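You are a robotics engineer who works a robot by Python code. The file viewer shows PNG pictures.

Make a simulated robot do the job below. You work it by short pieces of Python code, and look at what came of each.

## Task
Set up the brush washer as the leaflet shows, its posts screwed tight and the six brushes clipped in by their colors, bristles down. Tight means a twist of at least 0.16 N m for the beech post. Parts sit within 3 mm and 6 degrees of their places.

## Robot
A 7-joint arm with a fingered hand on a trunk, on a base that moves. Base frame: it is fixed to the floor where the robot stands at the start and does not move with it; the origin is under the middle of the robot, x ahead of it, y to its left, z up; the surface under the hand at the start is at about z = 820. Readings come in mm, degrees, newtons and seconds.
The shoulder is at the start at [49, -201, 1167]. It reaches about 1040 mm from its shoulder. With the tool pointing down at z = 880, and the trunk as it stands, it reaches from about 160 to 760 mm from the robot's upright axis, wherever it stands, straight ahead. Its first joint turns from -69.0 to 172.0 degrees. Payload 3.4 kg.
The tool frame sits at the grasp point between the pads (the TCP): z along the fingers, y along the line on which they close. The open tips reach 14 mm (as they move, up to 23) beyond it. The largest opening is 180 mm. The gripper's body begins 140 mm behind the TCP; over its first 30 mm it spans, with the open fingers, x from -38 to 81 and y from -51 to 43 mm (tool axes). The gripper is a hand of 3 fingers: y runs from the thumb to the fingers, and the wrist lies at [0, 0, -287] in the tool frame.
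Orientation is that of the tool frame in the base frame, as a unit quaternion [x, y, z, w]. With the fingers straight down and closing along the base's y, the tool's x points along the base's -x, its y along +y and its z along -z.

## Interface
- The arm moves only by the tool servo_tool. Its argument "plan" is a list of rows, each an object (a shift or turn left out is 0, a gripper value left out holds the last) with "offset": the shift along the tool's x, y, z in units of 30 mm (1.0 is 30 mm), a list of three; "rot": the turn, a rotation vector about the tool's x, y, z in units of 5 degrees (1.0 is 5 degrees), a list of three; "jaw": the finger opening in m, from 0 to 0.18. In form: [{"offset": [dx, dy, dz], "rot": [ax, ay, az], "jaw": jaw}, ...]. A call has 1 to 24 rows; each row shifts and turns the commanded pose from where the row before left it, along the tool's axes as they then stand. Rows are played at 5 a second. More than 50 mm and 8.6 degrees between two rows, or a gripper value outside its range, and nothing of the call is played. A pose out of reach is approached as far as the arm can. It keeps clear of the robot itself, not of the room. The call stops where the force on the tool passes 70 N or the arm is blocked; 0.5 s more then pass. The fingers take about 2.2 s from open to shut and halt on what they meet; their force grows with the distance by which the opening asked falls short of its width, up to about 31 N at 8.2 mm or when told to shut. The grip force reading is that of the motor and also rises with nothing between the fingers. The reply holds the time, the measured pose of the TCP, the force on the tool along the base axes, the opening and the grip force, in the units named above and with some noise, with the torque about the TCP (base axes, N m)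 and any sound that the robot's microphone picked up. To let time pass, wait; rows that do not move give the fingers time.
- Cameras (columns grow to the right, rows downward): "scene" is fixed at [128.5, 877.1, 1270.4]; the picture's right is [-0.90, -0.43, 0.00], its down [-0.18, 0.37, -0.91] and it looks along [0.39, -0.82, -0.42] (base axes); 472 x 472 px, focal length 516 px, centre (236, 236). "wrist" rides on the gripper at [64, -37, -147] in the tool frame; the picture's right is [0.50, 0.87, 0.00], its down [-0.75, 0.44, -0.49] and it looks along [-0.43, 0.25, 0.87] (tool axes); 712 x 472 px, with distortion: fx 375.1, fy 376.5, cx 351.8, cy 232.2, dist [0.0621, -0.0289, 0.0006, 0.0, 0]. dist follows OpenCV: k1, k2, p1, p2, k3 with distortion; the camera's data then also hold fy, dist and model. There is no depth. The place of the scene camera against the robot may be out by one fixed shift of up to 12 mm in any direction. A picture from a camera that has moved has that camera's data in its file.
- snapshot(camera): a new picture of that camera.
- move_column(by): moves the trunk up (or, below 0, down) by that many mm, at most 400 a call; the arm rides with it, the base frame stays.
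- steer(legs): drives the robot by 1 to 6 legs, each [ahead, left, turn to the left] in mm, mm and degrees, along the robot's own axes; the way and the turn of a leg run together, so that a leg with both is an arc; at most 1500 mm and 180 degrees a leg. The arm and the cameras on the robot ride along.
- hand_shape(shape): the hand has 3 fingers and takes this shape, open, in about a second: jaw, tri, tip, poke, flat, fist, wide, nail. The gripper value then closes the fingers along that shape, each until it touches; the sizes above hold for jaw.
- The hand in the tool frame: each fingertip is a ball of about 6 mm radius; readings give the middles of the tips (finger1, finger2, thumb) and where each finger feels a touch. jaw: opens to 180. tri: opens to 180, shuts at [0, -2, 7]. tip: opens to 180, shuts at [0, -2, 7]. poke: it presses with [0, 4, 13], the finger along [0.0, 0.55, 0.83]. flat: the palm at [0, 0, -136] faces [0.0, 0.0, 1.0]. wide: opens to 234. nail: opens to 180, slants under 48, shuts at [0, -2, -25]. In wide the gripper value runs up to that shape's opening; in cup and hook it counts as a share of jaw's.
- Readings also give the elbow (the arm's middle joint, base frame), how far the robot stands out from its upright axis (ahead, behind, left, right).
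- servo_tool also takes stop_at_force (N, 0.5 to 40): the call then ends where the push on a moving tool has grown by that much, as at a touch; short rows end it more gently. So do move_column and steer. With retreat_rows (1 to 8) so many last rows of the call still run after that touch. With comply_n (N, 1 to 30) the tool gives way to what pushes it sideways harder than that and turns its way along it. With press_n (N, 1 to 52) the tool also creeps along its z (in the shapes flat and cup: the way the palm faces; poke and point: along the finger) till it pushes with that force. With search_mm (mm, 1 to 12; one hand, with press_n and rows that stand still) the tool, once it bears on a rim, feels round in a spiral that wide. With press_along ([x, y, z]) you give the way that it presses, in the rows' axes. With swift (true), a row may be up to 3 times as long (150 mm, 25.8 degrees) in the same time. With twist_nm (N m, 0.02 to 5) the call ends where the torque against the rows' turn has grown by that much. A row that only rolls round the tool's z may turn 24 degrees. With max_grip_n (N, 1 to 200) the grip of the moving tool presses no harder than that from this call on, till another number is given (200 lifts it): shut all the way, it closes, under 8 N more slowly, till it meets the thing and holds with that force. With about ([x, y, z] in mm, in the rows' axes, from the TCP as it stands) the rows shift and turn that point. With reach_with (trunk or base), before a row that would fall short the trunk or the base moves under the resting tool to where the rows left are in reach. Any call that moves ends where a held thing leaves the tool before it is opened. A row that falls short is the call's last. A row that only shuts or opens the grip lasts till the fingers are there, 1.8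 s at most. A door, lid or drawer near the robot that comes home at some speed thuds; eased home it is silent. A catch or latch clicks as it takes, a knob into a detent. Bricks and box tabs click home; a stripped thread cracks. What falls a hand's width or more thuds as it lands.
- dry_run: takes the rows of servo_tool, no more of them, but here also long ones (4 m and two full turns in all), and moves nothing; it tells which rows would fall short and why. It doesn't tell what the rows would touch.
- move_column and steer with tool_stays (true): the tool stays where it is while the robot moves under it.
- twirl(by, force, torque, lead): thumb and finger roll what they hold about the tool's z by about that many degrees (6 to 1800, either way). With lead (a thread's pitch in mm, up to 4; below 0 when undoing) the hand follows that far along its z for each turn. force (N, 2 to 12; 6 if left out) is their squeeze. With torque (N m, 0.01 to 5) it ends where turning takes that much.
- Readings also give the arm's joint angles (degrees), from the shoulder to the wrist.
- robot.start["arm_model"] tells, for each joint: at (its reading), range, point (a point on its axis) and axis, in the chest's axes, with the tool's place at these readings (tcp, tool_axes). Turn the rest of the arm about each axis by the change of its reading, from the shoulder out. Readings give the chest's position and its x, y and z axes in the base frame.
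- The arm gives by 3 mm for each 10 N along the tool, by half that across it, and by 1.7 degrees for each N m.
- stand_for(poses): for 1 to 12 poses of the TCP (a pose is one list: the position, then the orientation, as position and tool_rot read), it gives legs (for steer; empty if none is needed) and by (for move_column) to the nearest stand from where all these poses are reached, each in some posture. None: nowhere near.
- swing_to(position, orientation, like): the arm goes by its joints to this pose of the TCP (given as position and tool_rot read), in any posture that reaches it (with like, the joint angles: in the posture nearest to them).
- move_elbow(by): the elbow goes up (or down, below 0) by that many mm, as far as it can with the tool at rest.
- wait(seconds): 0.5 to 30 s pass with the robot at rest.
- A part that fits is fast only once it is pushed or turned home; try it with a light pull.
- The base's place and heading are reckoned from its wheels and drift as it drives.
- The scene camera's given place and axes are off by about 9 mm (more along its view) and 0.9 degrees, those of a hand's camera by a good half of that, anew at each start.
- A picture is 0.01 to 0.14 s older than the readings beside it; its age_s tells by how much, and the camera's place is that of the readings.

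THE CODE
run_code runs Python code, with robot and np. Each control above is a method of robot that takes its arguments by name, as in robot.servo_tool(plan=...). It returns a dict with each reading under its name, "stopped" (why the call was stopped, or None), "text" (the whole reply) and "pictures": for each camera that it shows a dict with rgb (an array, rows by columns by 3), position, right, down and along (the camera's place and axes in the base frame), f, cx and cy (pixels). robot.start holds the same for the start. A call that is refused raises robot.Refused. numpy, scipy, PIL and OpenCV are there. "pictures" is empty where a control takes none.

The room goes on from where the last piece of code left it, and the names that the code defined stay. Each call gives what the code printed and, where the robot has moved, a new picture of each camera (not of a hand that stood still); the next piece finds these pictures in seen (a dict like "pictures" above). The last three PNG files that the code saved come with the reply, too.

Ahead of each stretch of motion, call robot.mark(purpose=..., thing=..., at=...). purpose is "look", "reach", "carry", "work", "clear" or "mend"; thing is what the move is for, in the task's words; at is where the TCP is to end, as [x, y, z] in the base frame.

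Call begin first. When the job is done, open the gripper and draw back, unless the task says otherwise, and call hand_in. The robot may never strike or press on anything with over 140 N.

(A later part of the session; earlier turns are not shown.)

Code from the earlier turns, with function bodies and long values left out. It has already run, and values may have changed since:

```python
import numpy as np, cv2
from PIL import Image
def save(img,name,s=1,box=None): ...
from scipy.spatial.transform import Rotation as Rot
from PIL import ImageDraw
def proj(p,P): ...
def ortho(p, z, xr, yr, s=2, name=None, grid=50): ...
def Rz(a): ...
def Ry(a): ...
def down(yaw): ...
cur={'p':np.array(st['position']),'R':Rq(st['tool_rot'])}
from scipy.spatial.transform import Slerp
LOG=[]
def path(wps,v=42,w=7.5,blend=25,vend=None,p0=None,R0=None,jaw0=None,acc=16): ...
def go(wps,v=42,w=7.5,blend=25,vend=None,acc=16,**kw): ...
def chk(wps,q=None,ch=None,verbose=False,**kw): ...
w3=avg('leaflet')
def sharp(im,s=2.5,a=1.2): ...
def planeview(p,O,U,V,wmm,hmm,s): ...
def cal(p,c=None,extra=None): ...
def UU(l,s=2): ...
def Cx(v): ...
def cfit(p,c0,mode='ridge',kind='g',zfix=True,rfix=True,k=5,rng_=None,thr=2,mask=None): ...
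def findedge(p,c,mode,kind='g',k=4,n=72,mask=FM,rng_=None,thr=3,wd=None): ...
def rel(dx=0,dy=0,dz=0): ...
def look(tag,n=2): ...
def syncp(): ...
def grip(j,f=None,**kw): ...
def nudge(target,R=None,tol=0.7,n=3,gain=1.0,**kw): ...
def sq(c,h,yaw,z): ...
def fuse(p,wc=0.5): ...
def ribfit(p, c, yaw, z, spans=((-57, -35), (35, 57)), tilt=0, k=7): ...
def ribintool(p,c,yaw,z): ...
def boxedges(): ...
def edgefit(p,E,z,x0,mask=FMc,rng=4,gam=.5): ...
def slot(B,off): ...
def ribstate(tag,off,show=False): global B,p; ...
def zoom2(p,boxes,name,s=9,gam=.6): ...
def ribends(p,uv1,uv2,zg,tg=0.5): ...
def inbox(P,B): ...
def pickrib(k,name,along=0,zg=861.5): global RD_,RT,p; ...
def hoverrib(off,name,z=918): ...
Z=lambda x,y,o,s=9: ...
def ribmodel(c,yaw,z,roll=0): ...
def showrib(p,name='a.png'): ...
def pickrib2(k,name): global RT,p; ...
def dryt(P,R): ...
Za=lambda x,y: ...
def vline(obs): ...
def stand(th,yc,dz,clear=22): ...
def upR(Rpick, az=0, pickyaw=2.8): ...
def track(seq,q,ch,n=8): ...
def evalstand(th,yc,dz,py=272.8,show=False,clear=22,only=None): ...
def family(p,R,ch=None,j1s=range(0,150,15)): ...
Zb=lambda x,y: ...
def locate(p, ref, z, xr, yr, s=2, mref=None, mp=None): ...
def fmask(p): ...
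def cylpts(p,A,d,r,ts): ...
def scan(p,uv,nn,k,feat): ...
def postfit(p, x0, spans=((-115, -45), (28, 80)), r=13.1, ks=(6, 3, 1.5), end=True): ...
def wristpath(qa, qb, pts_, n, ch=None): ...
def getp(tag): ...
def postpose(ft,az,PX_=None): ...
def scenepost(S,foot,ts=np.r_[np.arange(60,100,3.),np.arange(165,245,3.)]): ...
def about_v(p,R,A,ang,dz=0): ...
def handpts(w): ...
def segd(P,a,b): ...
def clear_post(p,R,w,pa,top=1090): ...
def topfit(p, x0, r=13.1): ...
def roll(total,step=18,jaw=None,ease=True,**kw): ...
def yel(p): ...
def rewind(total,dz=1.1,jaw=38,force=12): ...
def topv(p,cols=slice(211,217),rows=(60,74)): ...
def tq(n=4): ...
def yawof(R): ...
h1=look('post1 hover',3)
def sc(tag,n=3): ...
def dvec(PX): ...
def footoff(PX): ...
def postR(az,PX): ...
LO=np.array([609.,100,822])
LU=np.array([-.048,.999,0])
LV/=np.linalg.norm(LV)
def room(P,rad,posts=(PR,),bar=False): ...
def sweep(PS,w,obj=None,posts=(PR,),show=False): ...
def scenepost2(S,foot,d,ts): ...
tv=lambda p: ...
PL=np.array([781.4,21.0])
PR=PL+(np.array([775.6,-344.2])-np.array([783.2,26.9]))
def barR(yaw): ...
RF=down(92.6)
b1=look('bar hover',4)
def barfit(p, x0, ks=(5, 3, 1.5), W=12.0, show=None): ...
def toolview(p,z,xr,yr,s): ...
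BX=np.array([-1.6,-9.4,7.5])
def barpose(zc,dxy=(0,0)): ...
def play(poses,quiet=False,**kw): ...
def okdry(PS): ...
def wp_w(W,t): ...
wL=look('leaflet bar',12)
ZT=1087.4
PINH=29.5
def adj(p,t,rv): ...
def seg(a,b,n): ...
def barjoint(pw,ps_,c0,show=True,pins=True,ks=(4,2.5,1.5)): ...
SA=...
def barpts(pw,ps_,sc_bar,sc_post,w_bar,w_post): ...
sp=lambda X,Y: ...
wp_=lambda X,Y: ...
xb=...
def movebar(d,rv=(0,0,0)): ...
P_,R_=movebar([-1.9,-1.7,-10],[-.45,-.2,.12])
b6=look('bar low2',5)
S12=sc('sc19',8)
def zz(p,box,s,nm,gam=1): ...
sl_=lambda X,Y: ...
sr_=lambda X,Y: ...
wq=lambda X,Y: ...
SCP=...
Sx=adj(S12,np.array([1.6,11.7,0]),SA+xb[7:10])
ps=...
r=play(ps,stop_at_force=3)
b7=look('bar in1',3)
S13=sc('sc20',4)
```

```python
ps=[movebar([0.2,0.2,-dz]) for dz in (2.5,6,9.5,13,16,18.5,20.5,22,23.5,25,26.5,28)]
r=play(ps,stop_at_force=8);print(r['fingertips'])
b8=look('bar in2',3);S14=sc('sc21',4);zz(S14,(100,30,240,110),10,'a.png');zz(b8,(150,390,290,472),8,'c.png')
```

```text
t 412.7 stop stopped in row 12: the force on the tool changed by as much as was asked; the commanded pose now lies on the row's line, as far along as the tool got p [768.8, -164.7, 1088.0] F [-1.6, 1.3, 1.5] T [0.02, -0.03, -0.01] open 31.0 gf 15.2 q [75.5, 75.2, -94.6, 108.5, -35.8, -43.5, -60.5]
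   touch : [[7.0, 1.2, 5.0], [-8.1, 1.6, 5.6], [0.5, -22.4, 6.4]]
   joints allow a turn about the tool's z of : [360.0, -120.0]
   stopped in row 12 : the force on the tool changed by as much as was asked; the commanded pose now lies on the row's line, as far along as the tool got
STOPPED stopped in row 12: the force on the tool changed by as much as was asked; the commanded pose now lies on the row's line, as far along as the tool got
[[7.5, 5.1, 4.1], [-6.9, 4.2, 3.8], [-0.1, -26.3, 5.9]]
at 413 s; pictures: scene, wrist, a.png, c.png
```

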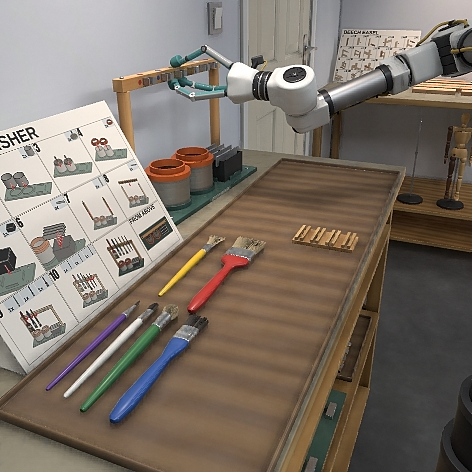

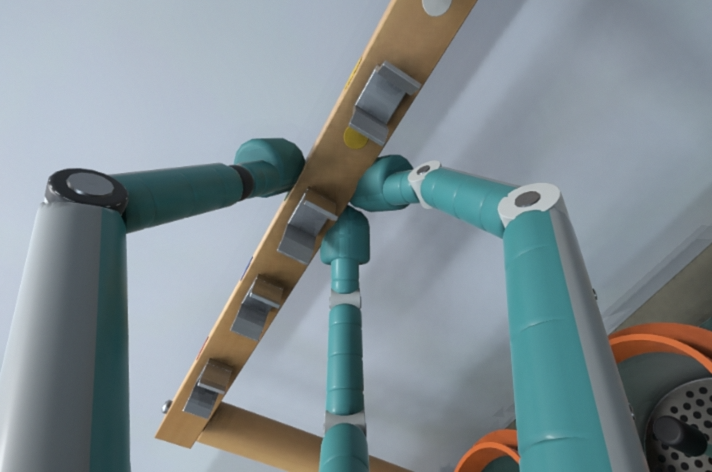

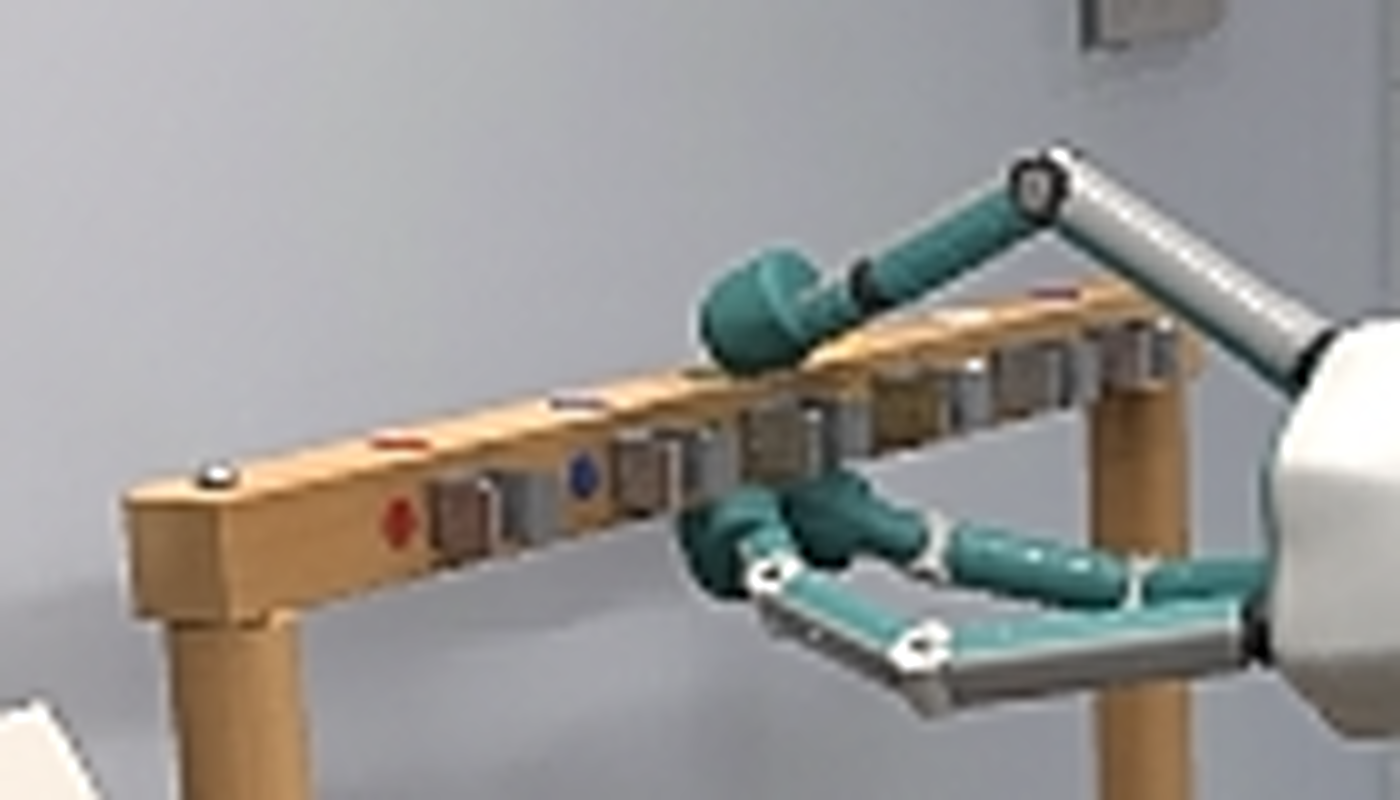

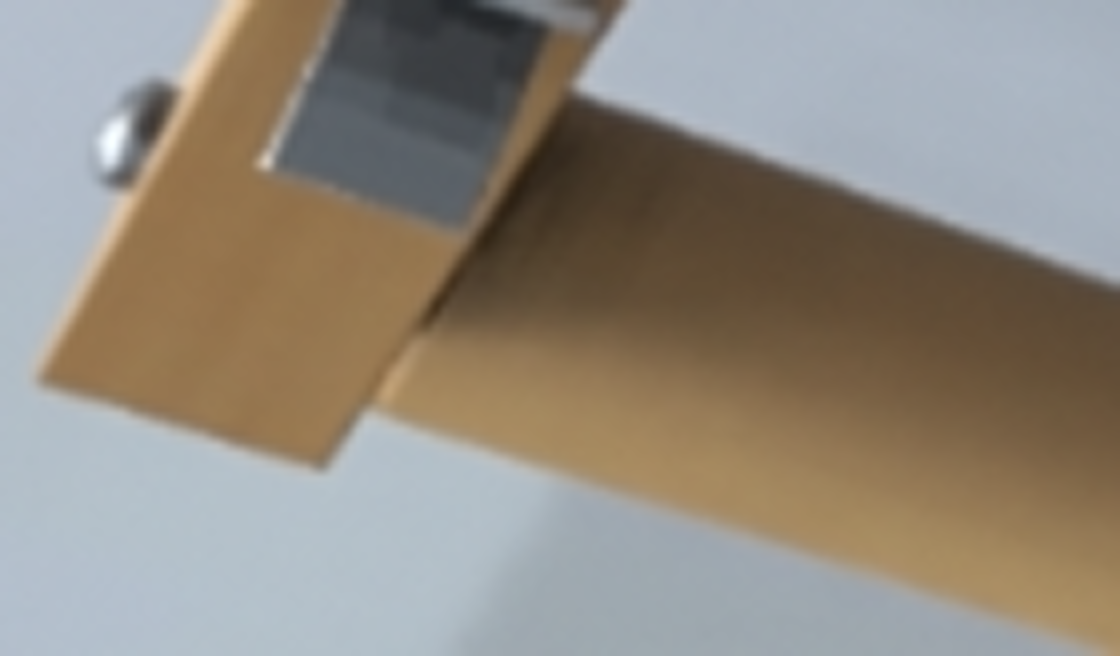

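```python
robot.mark(purpose='work',thing='crossbar',at=list(map(float,rel(0,0,-4))))
P_=cur['p'].copy()
r=play([(P_+[0,0,-dz],cur['R']) for dz in(1.5,3,4.5,6,7)],stop_at_force=13);print(r['fingertips'],r['text'][-300:])
b9=look('bar in3',3);S14=sc('sc22',4);zz(S14,(100,30,240,110),10,'a.png')
```

```text
t 414.2 stop None p [767.7, -164.5, 1086.3] F [1.0, 1.6, 8.7] T [-0.07, -0.11, -0.02] open 31.7 gf 14.8 q [74.9, 75.0, -94.4, 108.0, -37.1, -43.6, -59.4]
   touch : [[6.5, -1.2, 5.1], [-8.1, -0.9, 4.4], [0.0, -25.2, 5.7]]
   joints allow a turn about the tool's z of : [360.0, -120.0]
  err [-1.1  0.2  5.3] [ 0.11 -0.34  0.23] rows 5
[[7.4, 3.3, 4.5], [-7.8, 3.5, 4.2], [1.1, -28.0, 7.0]] urn about the tool's z of: [360.0, -120.0]
trunk travel left (down, up): [-305.0, 238.0]
robot x, y, heading: [8.7, 191.7, 2.5]
stands out: [755.0, 274.0, 266.0, 641.0]
chest position: [34.8, 185.6, 1198.3]
chest axes: [[0.9967, 0.0423, -0.0693], [-0.0421, 0.9991, 0.0043], [0.0695, -0.0014, 0.9976]]
at 414 s; pictures: scene, wrist, a.png
```

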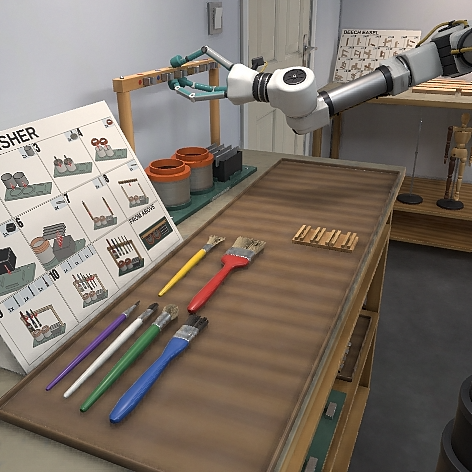

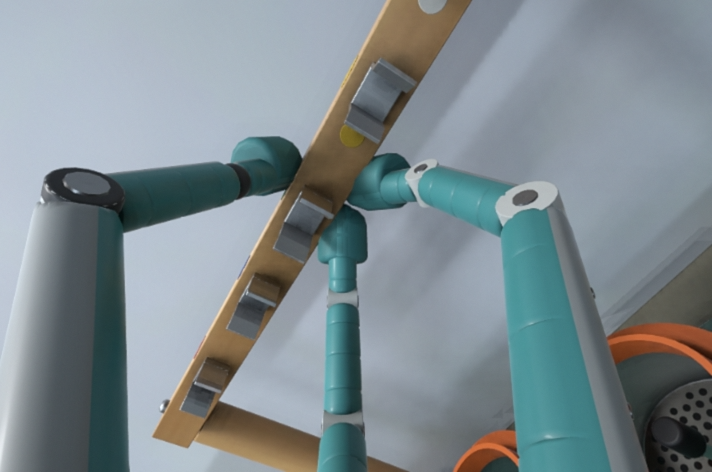

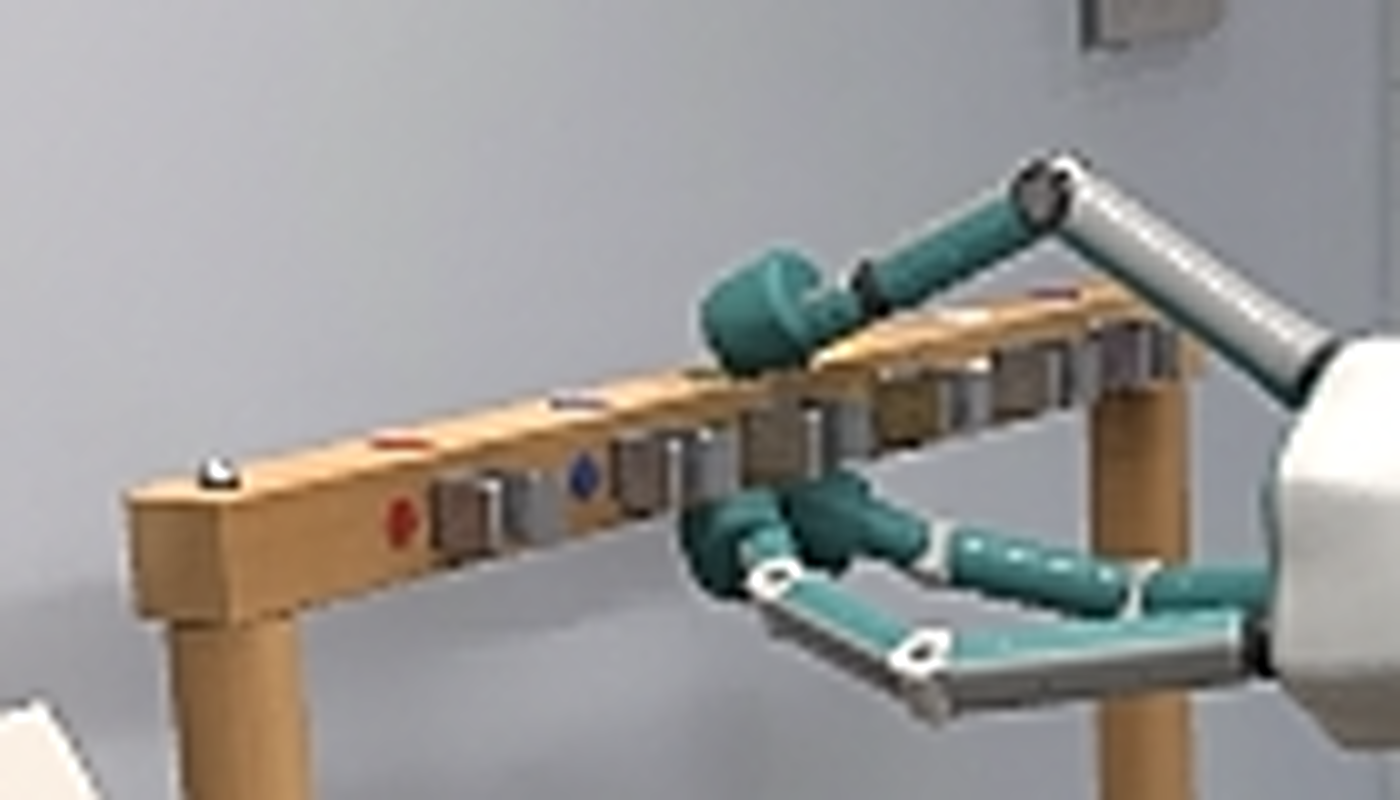

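```python
def leafview(p,y0,v0,w,h,s,dx=0):
    # leaflet plane: y0 = distance along the bottom edge from its right corner, v0 = up the slope
    O=LO+[dx,0,0]+LU*y0+LV*v0;return np.array(planeview(p,O,-LU,-LV,w,h,s))
ims=[leafview(q_,215,115,110,110,7) for q_ in(wL,cal(w3) if 'Rt' not in w3 else w3,h1)]
save(np.clip(sharp(np.hstack(ims).astype(float),5,.8),0,255).astype(np.uint8),'a.png')
print(wL['position'],w3['position'],h1['position'])
```

```text
[ 428.86  128.81 1171.59] [ 465.01  238.13 1147.84] [ 322.6   317.62 1060.23]
at 414 s; pictures: none, as the robot has not moved
```

View a.png

```text
The path a.png is not an absolute path, it should start with `/`. Maybe you meant /a.png?
```

```python
print([i.shape for i in ims])
save(np.clip(sharp(ims[0].astype(float),5,.8),0,255).astype(np.uint8),'l1.png',1.5)
save(np.clip(sharp(ims[1].astype(float),5,.8),0,255).astype(np.uint8),'l2.png',1.5)
```

```text
[(770, 770, 3), (770, 770, 3), (770, 770, 3)]
at 414 s; pictures: l1.png, l2.png
```

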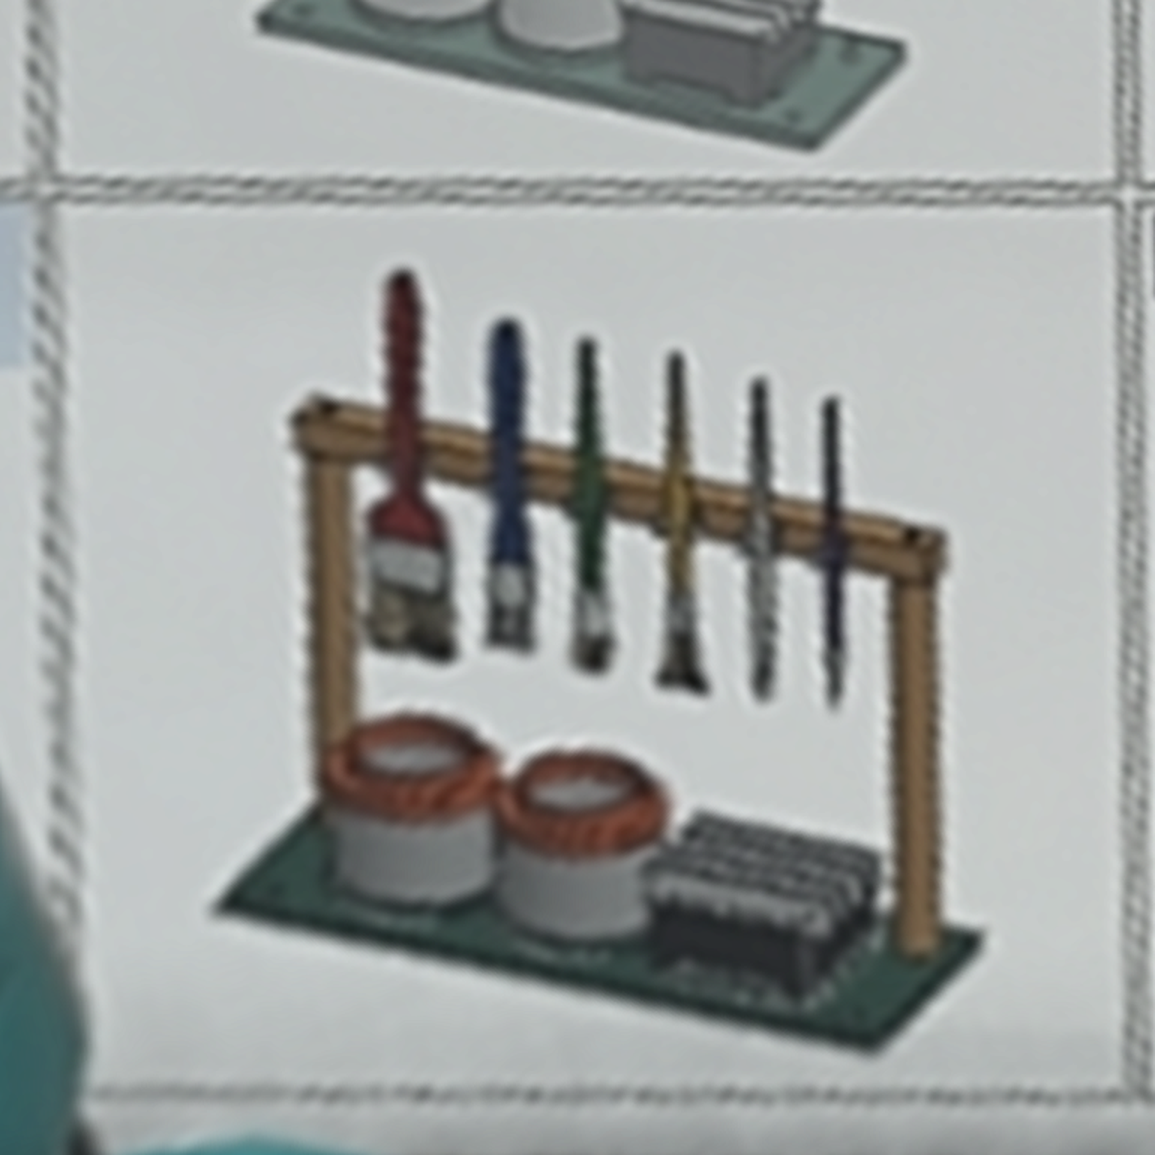

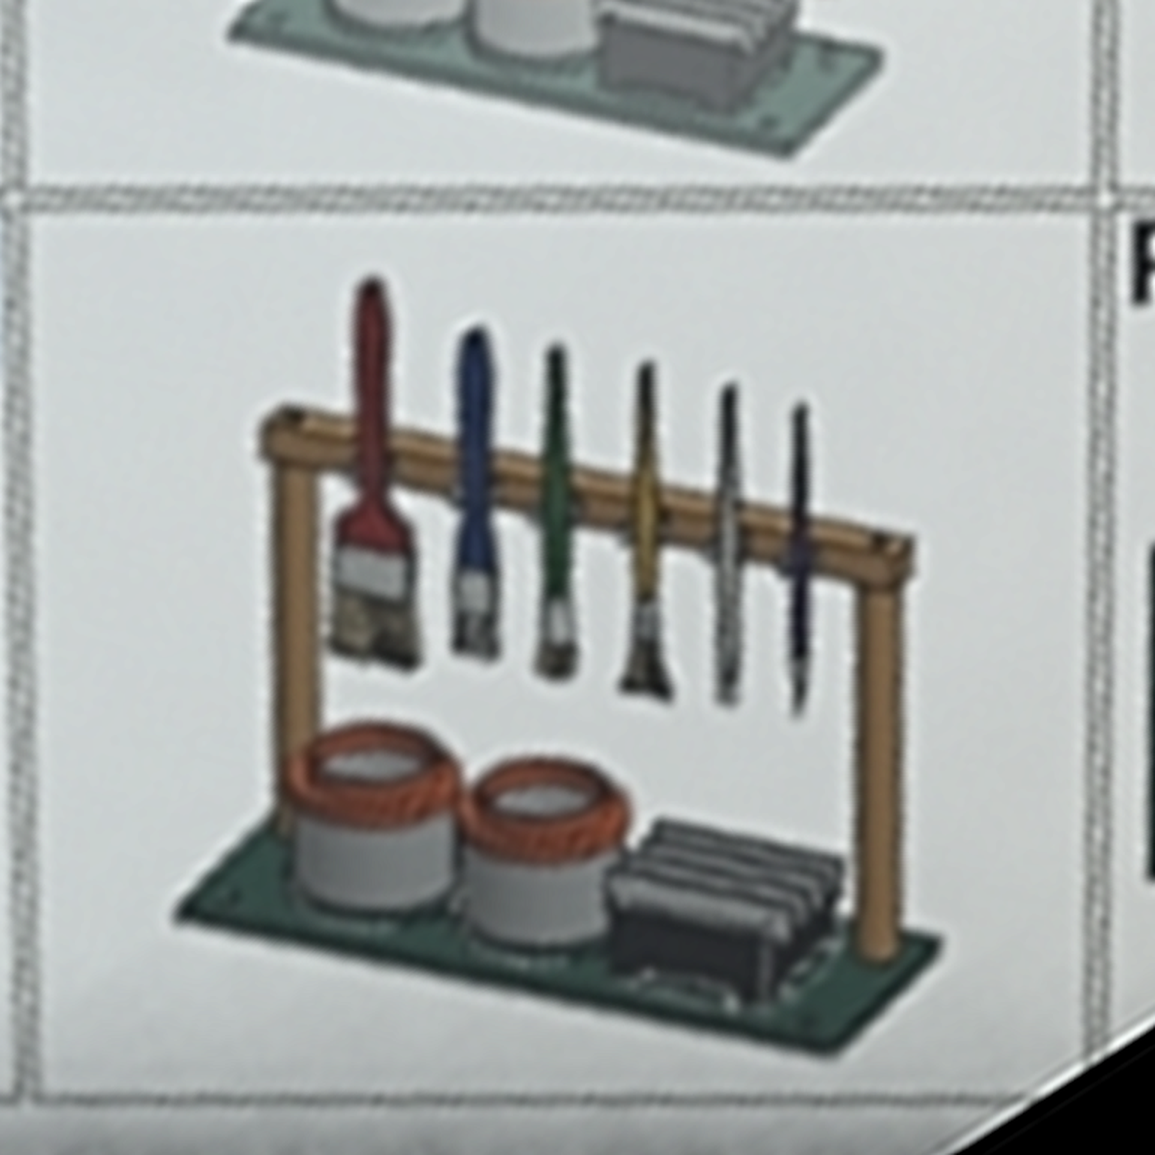

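```python
for i,L in enumerate(LOG):
    if any('heard' in k for k in L): print(L['time_s'],L['force'],[ (k,L[k]) for k in L if 'heard' in k],L['stopped'] and L['stopped'][:40],'prev',LOG[i-1]['force'])
Pc=LO+LU*160+LV*55;print(Pc)
def fakecam(P,R):
    q=dict(b9);M=R@b9['Rt'].T;q['position']=P+M@(b9['position']-b9['tp'])
    for k in('right','down','along'):q[k]=M@b9[k]
    return q
cor=np.array([Pc+LU*a+LV*b for a,b in((38,40),(-38,40),(38,-38),(-38,-38))])
for P,pit in(([565,260,875],22),([560,270,880],25),([555,280,880],28),([560,280,885],32)):
    R=Ry(-pit)@RF;q=fakecam(np.array(P,float),R);print(P,pit,proj(q,cor).round().tolist(),np.linalg.norm(q['position']-Pc).round());sweep([(np.array(P,float),R)],40)
```

```text
90.6 [-1.0, 1.0, 1.9] [('heard', 'snap')] stopped in row 8: the force on the tool  prev [0.2, 0.6, 0.9]
106.0 [-2.4, 0.3, 1.5] [('heard', 'snap')] stopped in row 6: the force on the tool  prev [0.8, -1.1, 0.0]
[631.86 261.33 867.72]
[565, 260, 875] 22 [[122.0, 164.0], [175.0, -14.0], [274.0, 193.0], [335.0, 72.0]] 198.0
{'leaf': 31, 'wall': 242, 'jars': 259, 'post': 558, 'z': 856}
[560, 270, 880] 25 [[137.0, 136.0], [191.0, -42.0], [284.0, 175.0], [346.0, 52.0]] 204.0
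{'leaf': 39, 'wall': 251, 'jars': 275, 'post': 573, 'z': 861}
[555, 280, 880] 28 [[144.0, 109.0], [200.0, -73.0], [291.0, 158.0], [355.0, 32.0]] 207.0
{'leaf': 44, 'wall': 259, 'jars': 290, 'post': 587, 'z': 860}
[560, 280, 885] 32 [[171.0, 116.0], [228.0, -53.0], [308.0, 166.0], [373.0, 45.0]] 212.0
{'leaf': 44, 'wall': 257, 'jars': 291, 'post': 590, 'z': 864}
at 414 s; pictures: none, as the robot has not moved
```

```python
m50=np.array(fmask(b1));print(m50.shape,m50.mean(),m50[100,350],m50[400,50])
free=(m50>0) if m50[100,350]>0 else (m50==0)
save((free*255).astype(np.uint8)[...,None].repeat(3,2),'m.png')
# drawing outline in l1 pixels -> leaflet coordinates
lp=lambda X,Y:LO+LU*(215-X/10.5)+LV*(115-Y/10.5)
dr=np.array([lp(*t) for t in((400,250),(280,400),(840,380),(960,530),(370,670),(840,720),(600,520),(930,960),(990,935),(880,1060),(205,910),(600,800),(330,700))])
print(proj(wL,dr).round().tolist())
res=[]
for pit in range(0,50,6):
  for yw in(-20,-10,0,10,20):
    R=Rz(yw)@Ry(-pit)@RF
    for x_ in range(520,600,10):
      for y_ in range(170,340,10):
        for z_ in(875,890,905):
            P=np.array([x_,y_,z_],float);q=fakecam(P,R);uv=proj(q,dr).round().astype(int)
            if uv[:,0].min()<6 or uv[:,1].min()<6 or uv[:,0].max()>705 or uv[:,1].max()>465: continue
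            if not free[uv[:,1],uv[:,0]].all(): continue
            H=handpts(50);o=room(P+H[:,:3]@R.T,H[:,3])
            if o['leaf']<28: continue
            res.append((round(float(np.linalg.norm(uv[0]-uv[4]))+float(np.linalg.norm(uv[3]-uv[7])),1),pit,yw,x_,y_,z_,round(o['leaf'])))
res.sort(reverse=True);print(res[:25]);uv=proj(wL,dr);print(np.linalg.norm(uv[0]-uv[4])+np.linalg.norm(uv[3]-uv[7]))
```

```text
(472, 712) 0.38420657969910493 0 1
[[155.0, 116.0], [169.0, 133.0], [185.0, 76.0], [206.0, 70.0], [200.0, 132.0], [222.0, 90.0], [192.0, 106.0], [249.0, 90.0], [249.0, 84.0], [256.0, 99.0], [218.0, 153.0], [221.0, 116.0], [202.0, 137.0]]
[(205.5, 18, 10, 520, 220, 875, 66), (202.9, 12, 20, 540, 220, 875, 48), (200.7, 12, 20, 540, 210, 875, 48), (199.4, 18, 10, 530, 230, 875, 57), (198.9, 18, 20, 530, 200, 875, 59), (196.8, 18, 20, 530, 190, 875, 60), (195.0, 0, 20, 550, 230, 875, 35), (194.6, 24, 20, 520, 200, 875, 70), (194.6, 18, 20, 540, 220, 875, 50), (193.6, 6, 20, 550, 230, 875, 37), (193.5, 12, 10, 520, 220, 890, 71), (192.2, 24, 20, 520, 190, 875, 71), (192.0, 18, 20, 540, 210, 875, 51), (192.0, 6, 10, 530, 220, 890, 61), (191.6, 12, 0, 520, 240, 890, 70), (191.4, 24, 10, 520, 220, 875, 68), (191.1, 24, 20, 530, 210, 875, 62), (190.5, 12, 20, 550, 230, 875, 39), (190.4, 12, 20, 530, 210, 890, 65), (189.8, 12, 10, 520, 210, 890, 72), (188.0, 24, 20, 530, 200, 875, 62), (187.3, 24, 20, 520, 180, 875, 71), (187.1, 24, 20, 540, 220, 875, 53), (186.8, 12, 20, 530, 200, 890, 65), (186.6, 18, 20, 550, 230, 875, 42)]
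95.57504029072618
at 414 s; pictures: m.png
```

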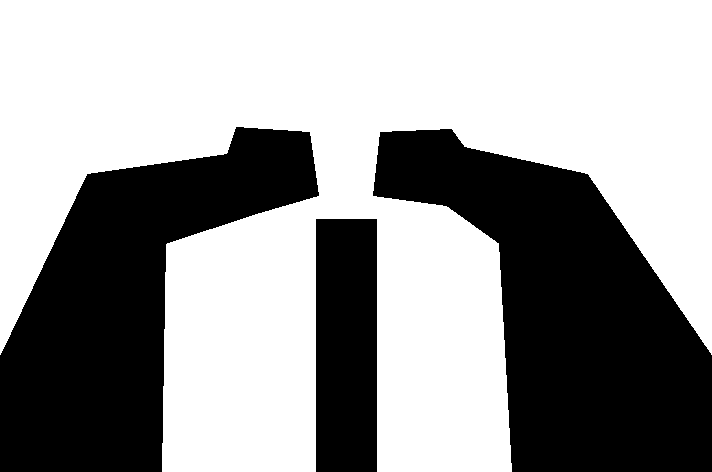

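```python
Rv=Ry(-12)@RF;Pv=np.array([520.,240,890]);R0=cur['R'].copy();P0=cur['p'].copy()
sl=Slerp([0,1],Rot.from_matrix([R0,Rv]))
cur['jaw']=56
wps=[(P0+[-8,0,9],R0,56),(P0+[-55,0,12],R0,56),wp_w([430,-60,1210],.42)+(48,),wp_w([440,130,1230],.8)+(42,),(Pv,Rv,42)]
PS=path(wps,v=44,w=7,blend=22,acc=14);print(len(PS));sweep(PS,44,posts=(PR,PL));chk(wps)
assert okdry(PS)
robot.mark(purpose='clear',thing='crossbar',at=list(map(float,P0+[-55,0,12])))
r=play([(P0+[0,0,4],R0,56),(P0+[0,0,7],R0,56)])
PS=path(wps,v=44,w=7,blend=22,acc=14)
robot.mark(purpose='reach',thing='red brush',at=[470.,203,840])
r=play(PS)
wM=look('leaflet close',16);im=leafview(wM,215,115,110,110,11);save(np.clip(sharp(im.astype(float),5,.7),0,255).astype(np.uint8),'l1.png')
S15=sc('sc23',6);zz(S15,(100,30,240,110),10,'a.png')
```

```text
18
{'leaf': 73, 'wall': 101, 'jars': 97, 'post': 93, 'z': 874}
chk worst 0.0 margin 5.6 end q [ 94.37  24.76 -97.13 122.47  74.85 -86.16 -81.29]
t 415.3 stop None p [767.8, -166.2, 1086.5] F [-0.4, -0.2, -0.5] T [0.0, 0.01, -0.01] open 60.8 gf 0.0 q [75.3, 75.4, -94.3, 108.7, -35.8, -43.5, -60.6]
   joints allow a turn about the tool's z of : [360.0, -120.0]
  err [-1.  -1.5 -1.5] [0.06 0.06 0.06] rows 2
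t 420.1 stop None p [519.1, 240.6, 891.0] F [1.2, 0.0, -0.2] T [0.02, -0.01, 0.0] open 41.4 gf 0.0 q [89.9, 24.7, -91.6, 123.4, 73.1, -91.6, -81.6]
   joints allow a turn about the tool's z of : [260.0, -90.0]
  err [-0.9  0.6  1. ] [0.17 0.07 0.19] rows 18
at 420 s; pictures: scene, wrist, l1.png, a.png
```

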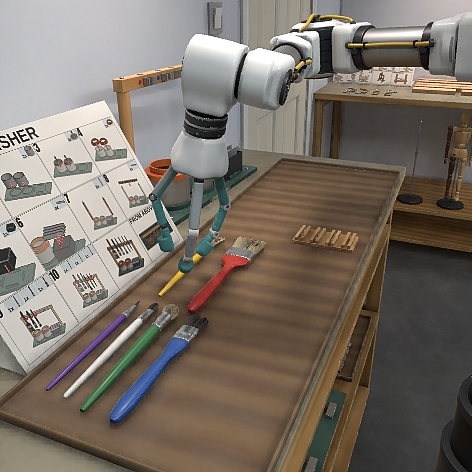

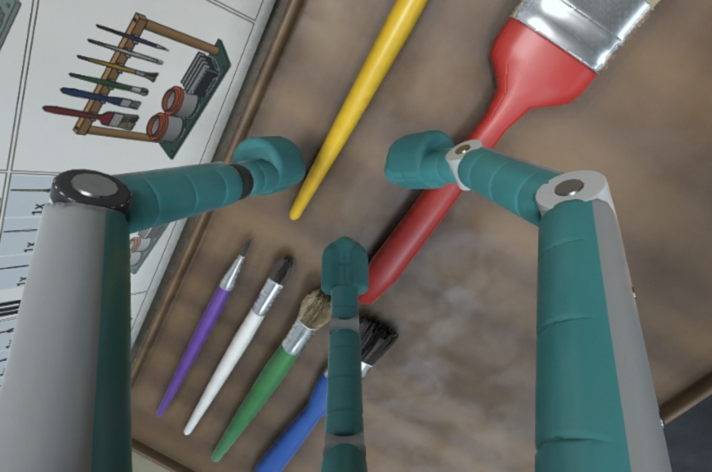

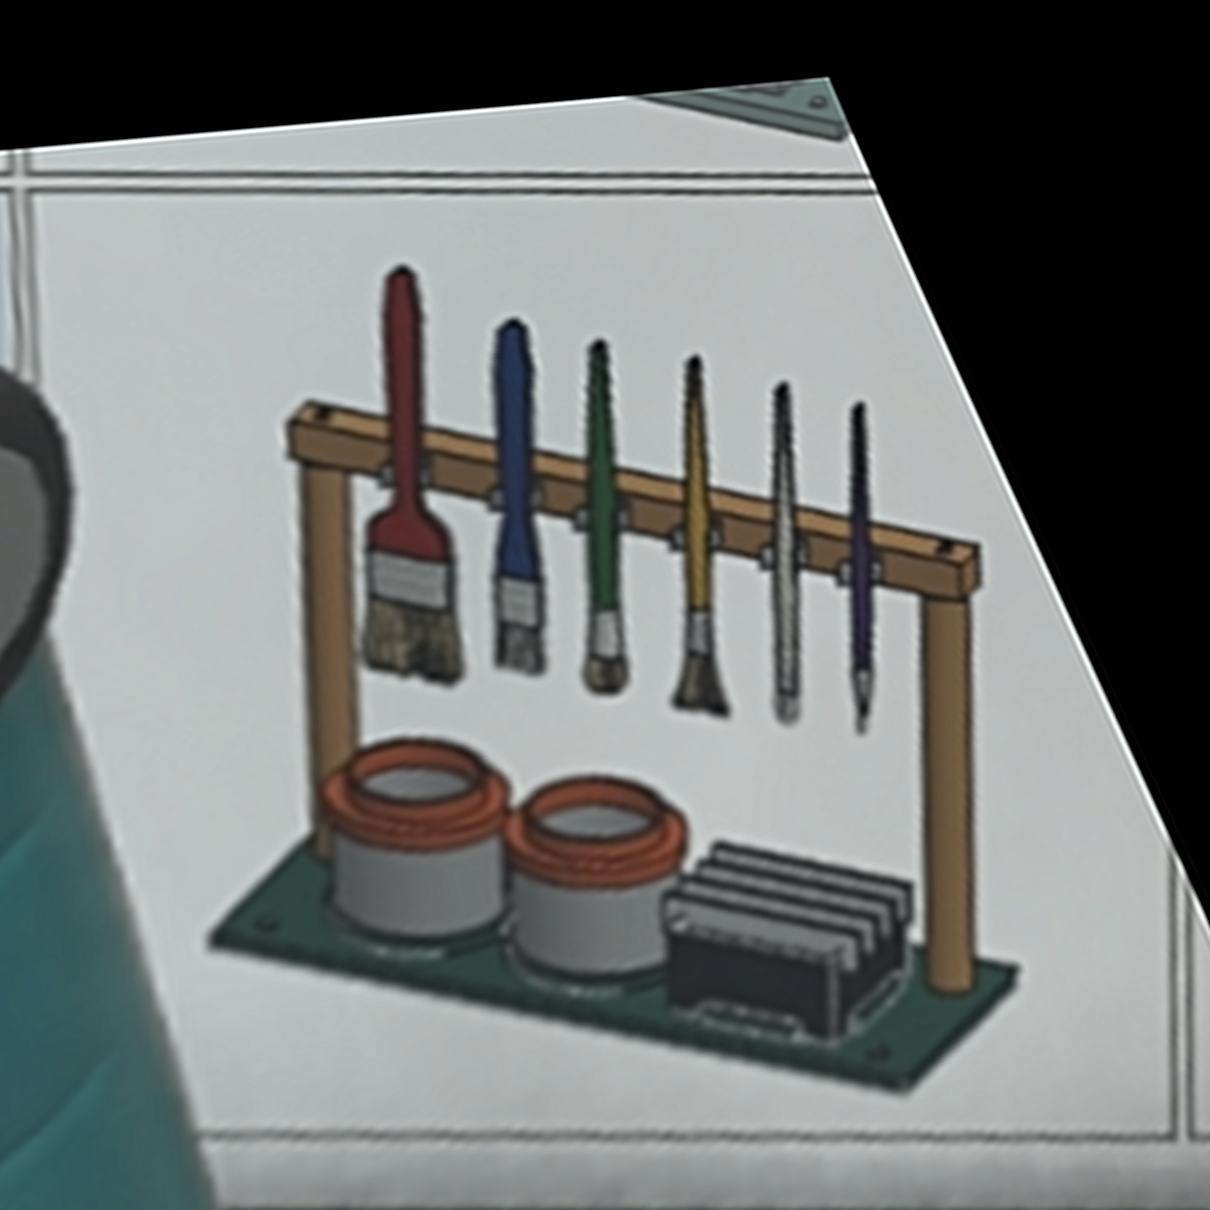

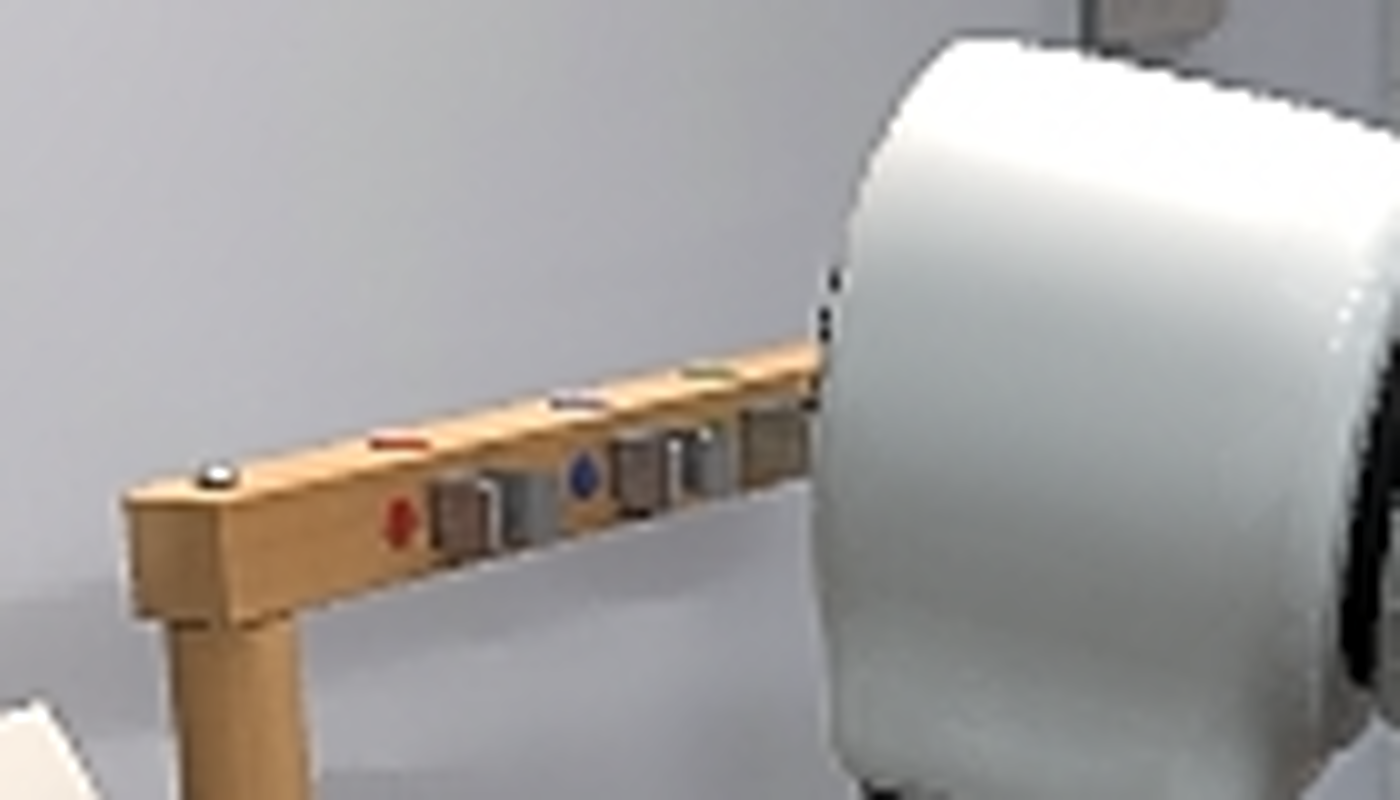

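```python
def grid(im,step,nm,org=(0,0),k=1):
    I=Image.fromarray(im);D=ImageDraw.Draw(I,'RGBA')
    for x in range(0,I.width,step): D.line([x,0,x,I.height],fill=(0,255,255,60));D.text((x+2,0),str(round(org[0]+x/k)),fill=(255,0,0))
    for y in range(0,I.height,step): D.line([0,y,I.width,y],fill=(0,255,255,60));D.text((0,y+1),str(round(org[1]+y/k)),fill=(255,0,0))
    I.save(nm)
im=leafview(wM,215-270/11,115-250/11,740/11,500/11,22);im=np.clip(sharp((im/255.)**.75*270.,7,.8),0,255).astype(np.uint8);grid(im,100,'l1.png',(270,250),2)
ortho(wM,834,(420,600),(90,560),s=3.3,name='a.png',grid=20)
ortho(wL,834,(420,600),(30,560),s=2.9,name='b.png',grid=20)
```

```text
at 420 s; pictures: l1.png, a.png, b.png
```

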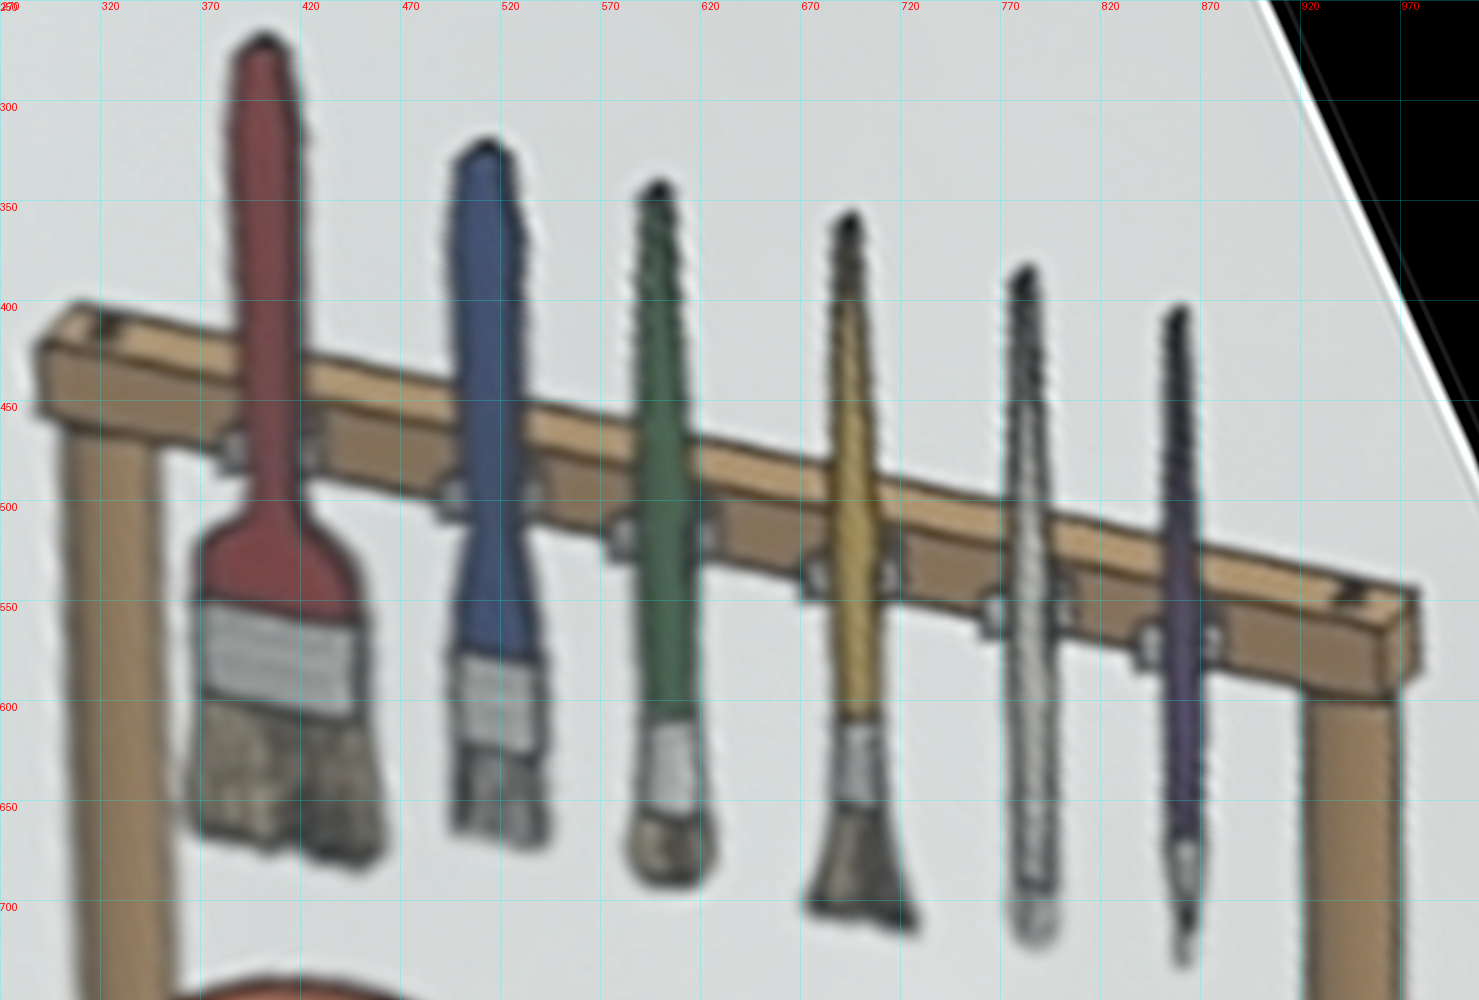

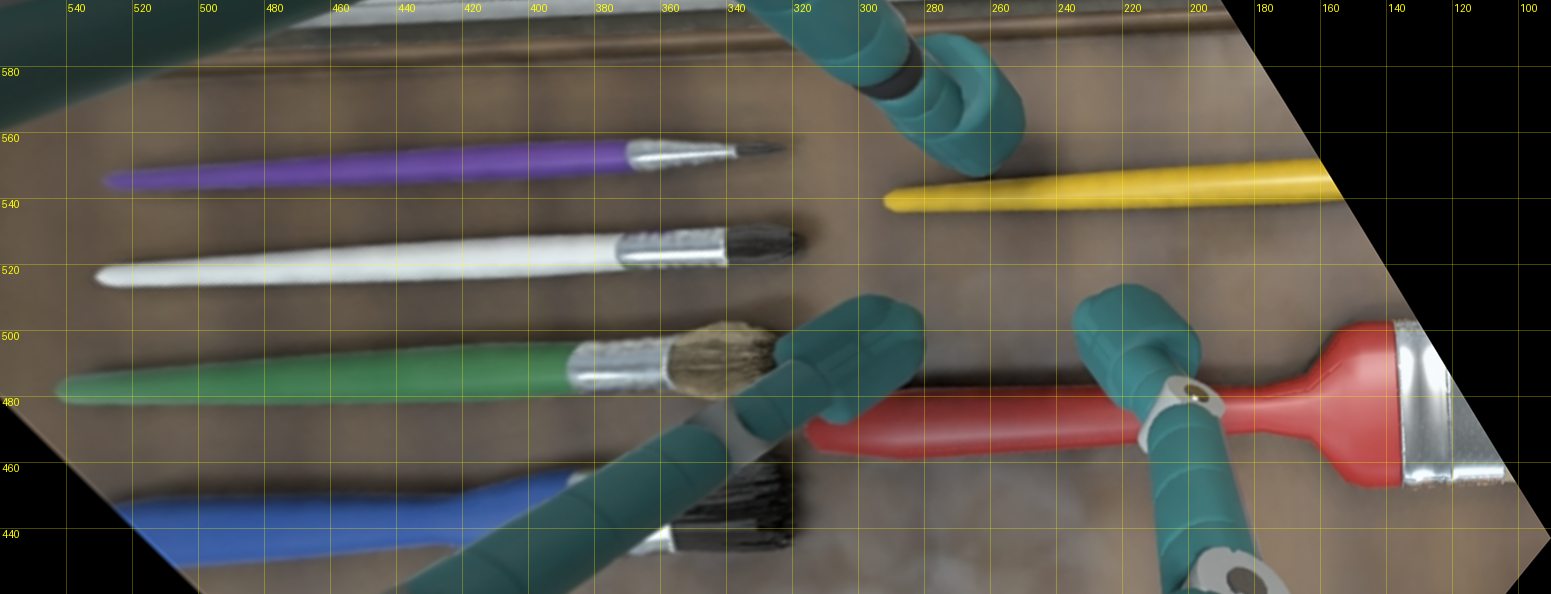

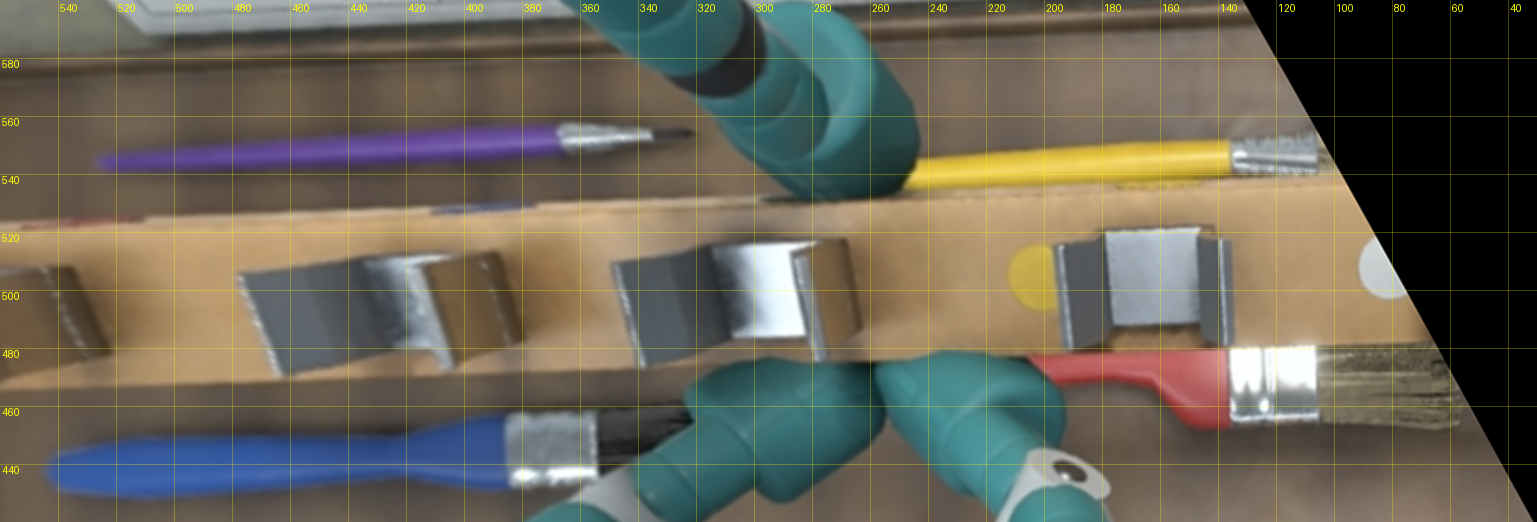

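```python
TOPD={'red':129.8,'blue':112.3,'green':110,'yellow':112.5,'white':107.5,'purple':104.6}
RF=down(92.7);G=np.array([475.5-6,210.3,840.8]);eo=wM['tp']-cur['p'];print(eo)
G=G-eo*.7
robot.mark(purpose='reach',thing='red brush',at=list(map(float,G)))
PS=path([(G+[6,3,42],Ry(-1)@RF),(G+[0,0,24],RF),(G+[0,0,14],RF)],v=24,w=5,blend=10,acc=10,vend=5)
r=play(PS,quiet=True)
r=play([(G+[0,0,dz],RF) for dz in(9.5,5.5,2.5,0)],stop_at_force=3)
g1=look('red low',5);print(g1['tp'],yawof(g1['Rt']))
def tview(p,z,nm,xr=(-135,95),yr=(-45,35),s=6.5):
    v=toolview(p,z,xr,yr,s);I=Image.fromarray(np.clip(sharp(v.astype(float),3,.8),0,255).astype(np.uint8));D=ImageDraw.Draw(I,'RGBA')
    for x in range(int(np.ceil(xr[0]/10))*10,xr[1],10): X=(x-xr[0])*s;D.line([X,0,X,I.height],fill=(255,255,0,70));D.text((X+2,0),str(x),fill=(255,255,0))
    for y in range(int(np.ceil(yr[0]/10))*10,yr[1],10): Y=(y-yr[0])*s;D.line([0,Y,I.width,Y],fill=(255,255,0,70));D.text((0,Y+1),str(y),fill=(255,255,0))
    if nm: I.save(nm)
    return np.array(I)
tview(g1,g1['tp'][2]-834,'a.png');
```

```text
[-1.14 -0.02  0.6 ]
t 423.1 stop None p [468.2, 209.5, 838.9] F [0.5, 0.1, 1.5] T [-0.02, 0.03, 0.01] open 41.4 gf 0.0 q [84.6, 28.8, -92.2, 123.9, 79.3, -89.2, -85.3]
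   touch : [None, [-24.1, 13.7, 15.6], [0.7, -29.4, 15.3]]
   joints allow a turn about the tool's z of : [260.0, -80.0]
  err [-2.1  -0.81 -1.48] [ 0.08 -0.08  0.22] rows 4
[468.46 209.22 838.75] 92.96622718498207
at 423 s; pictures: scene, wrist, a.png
```

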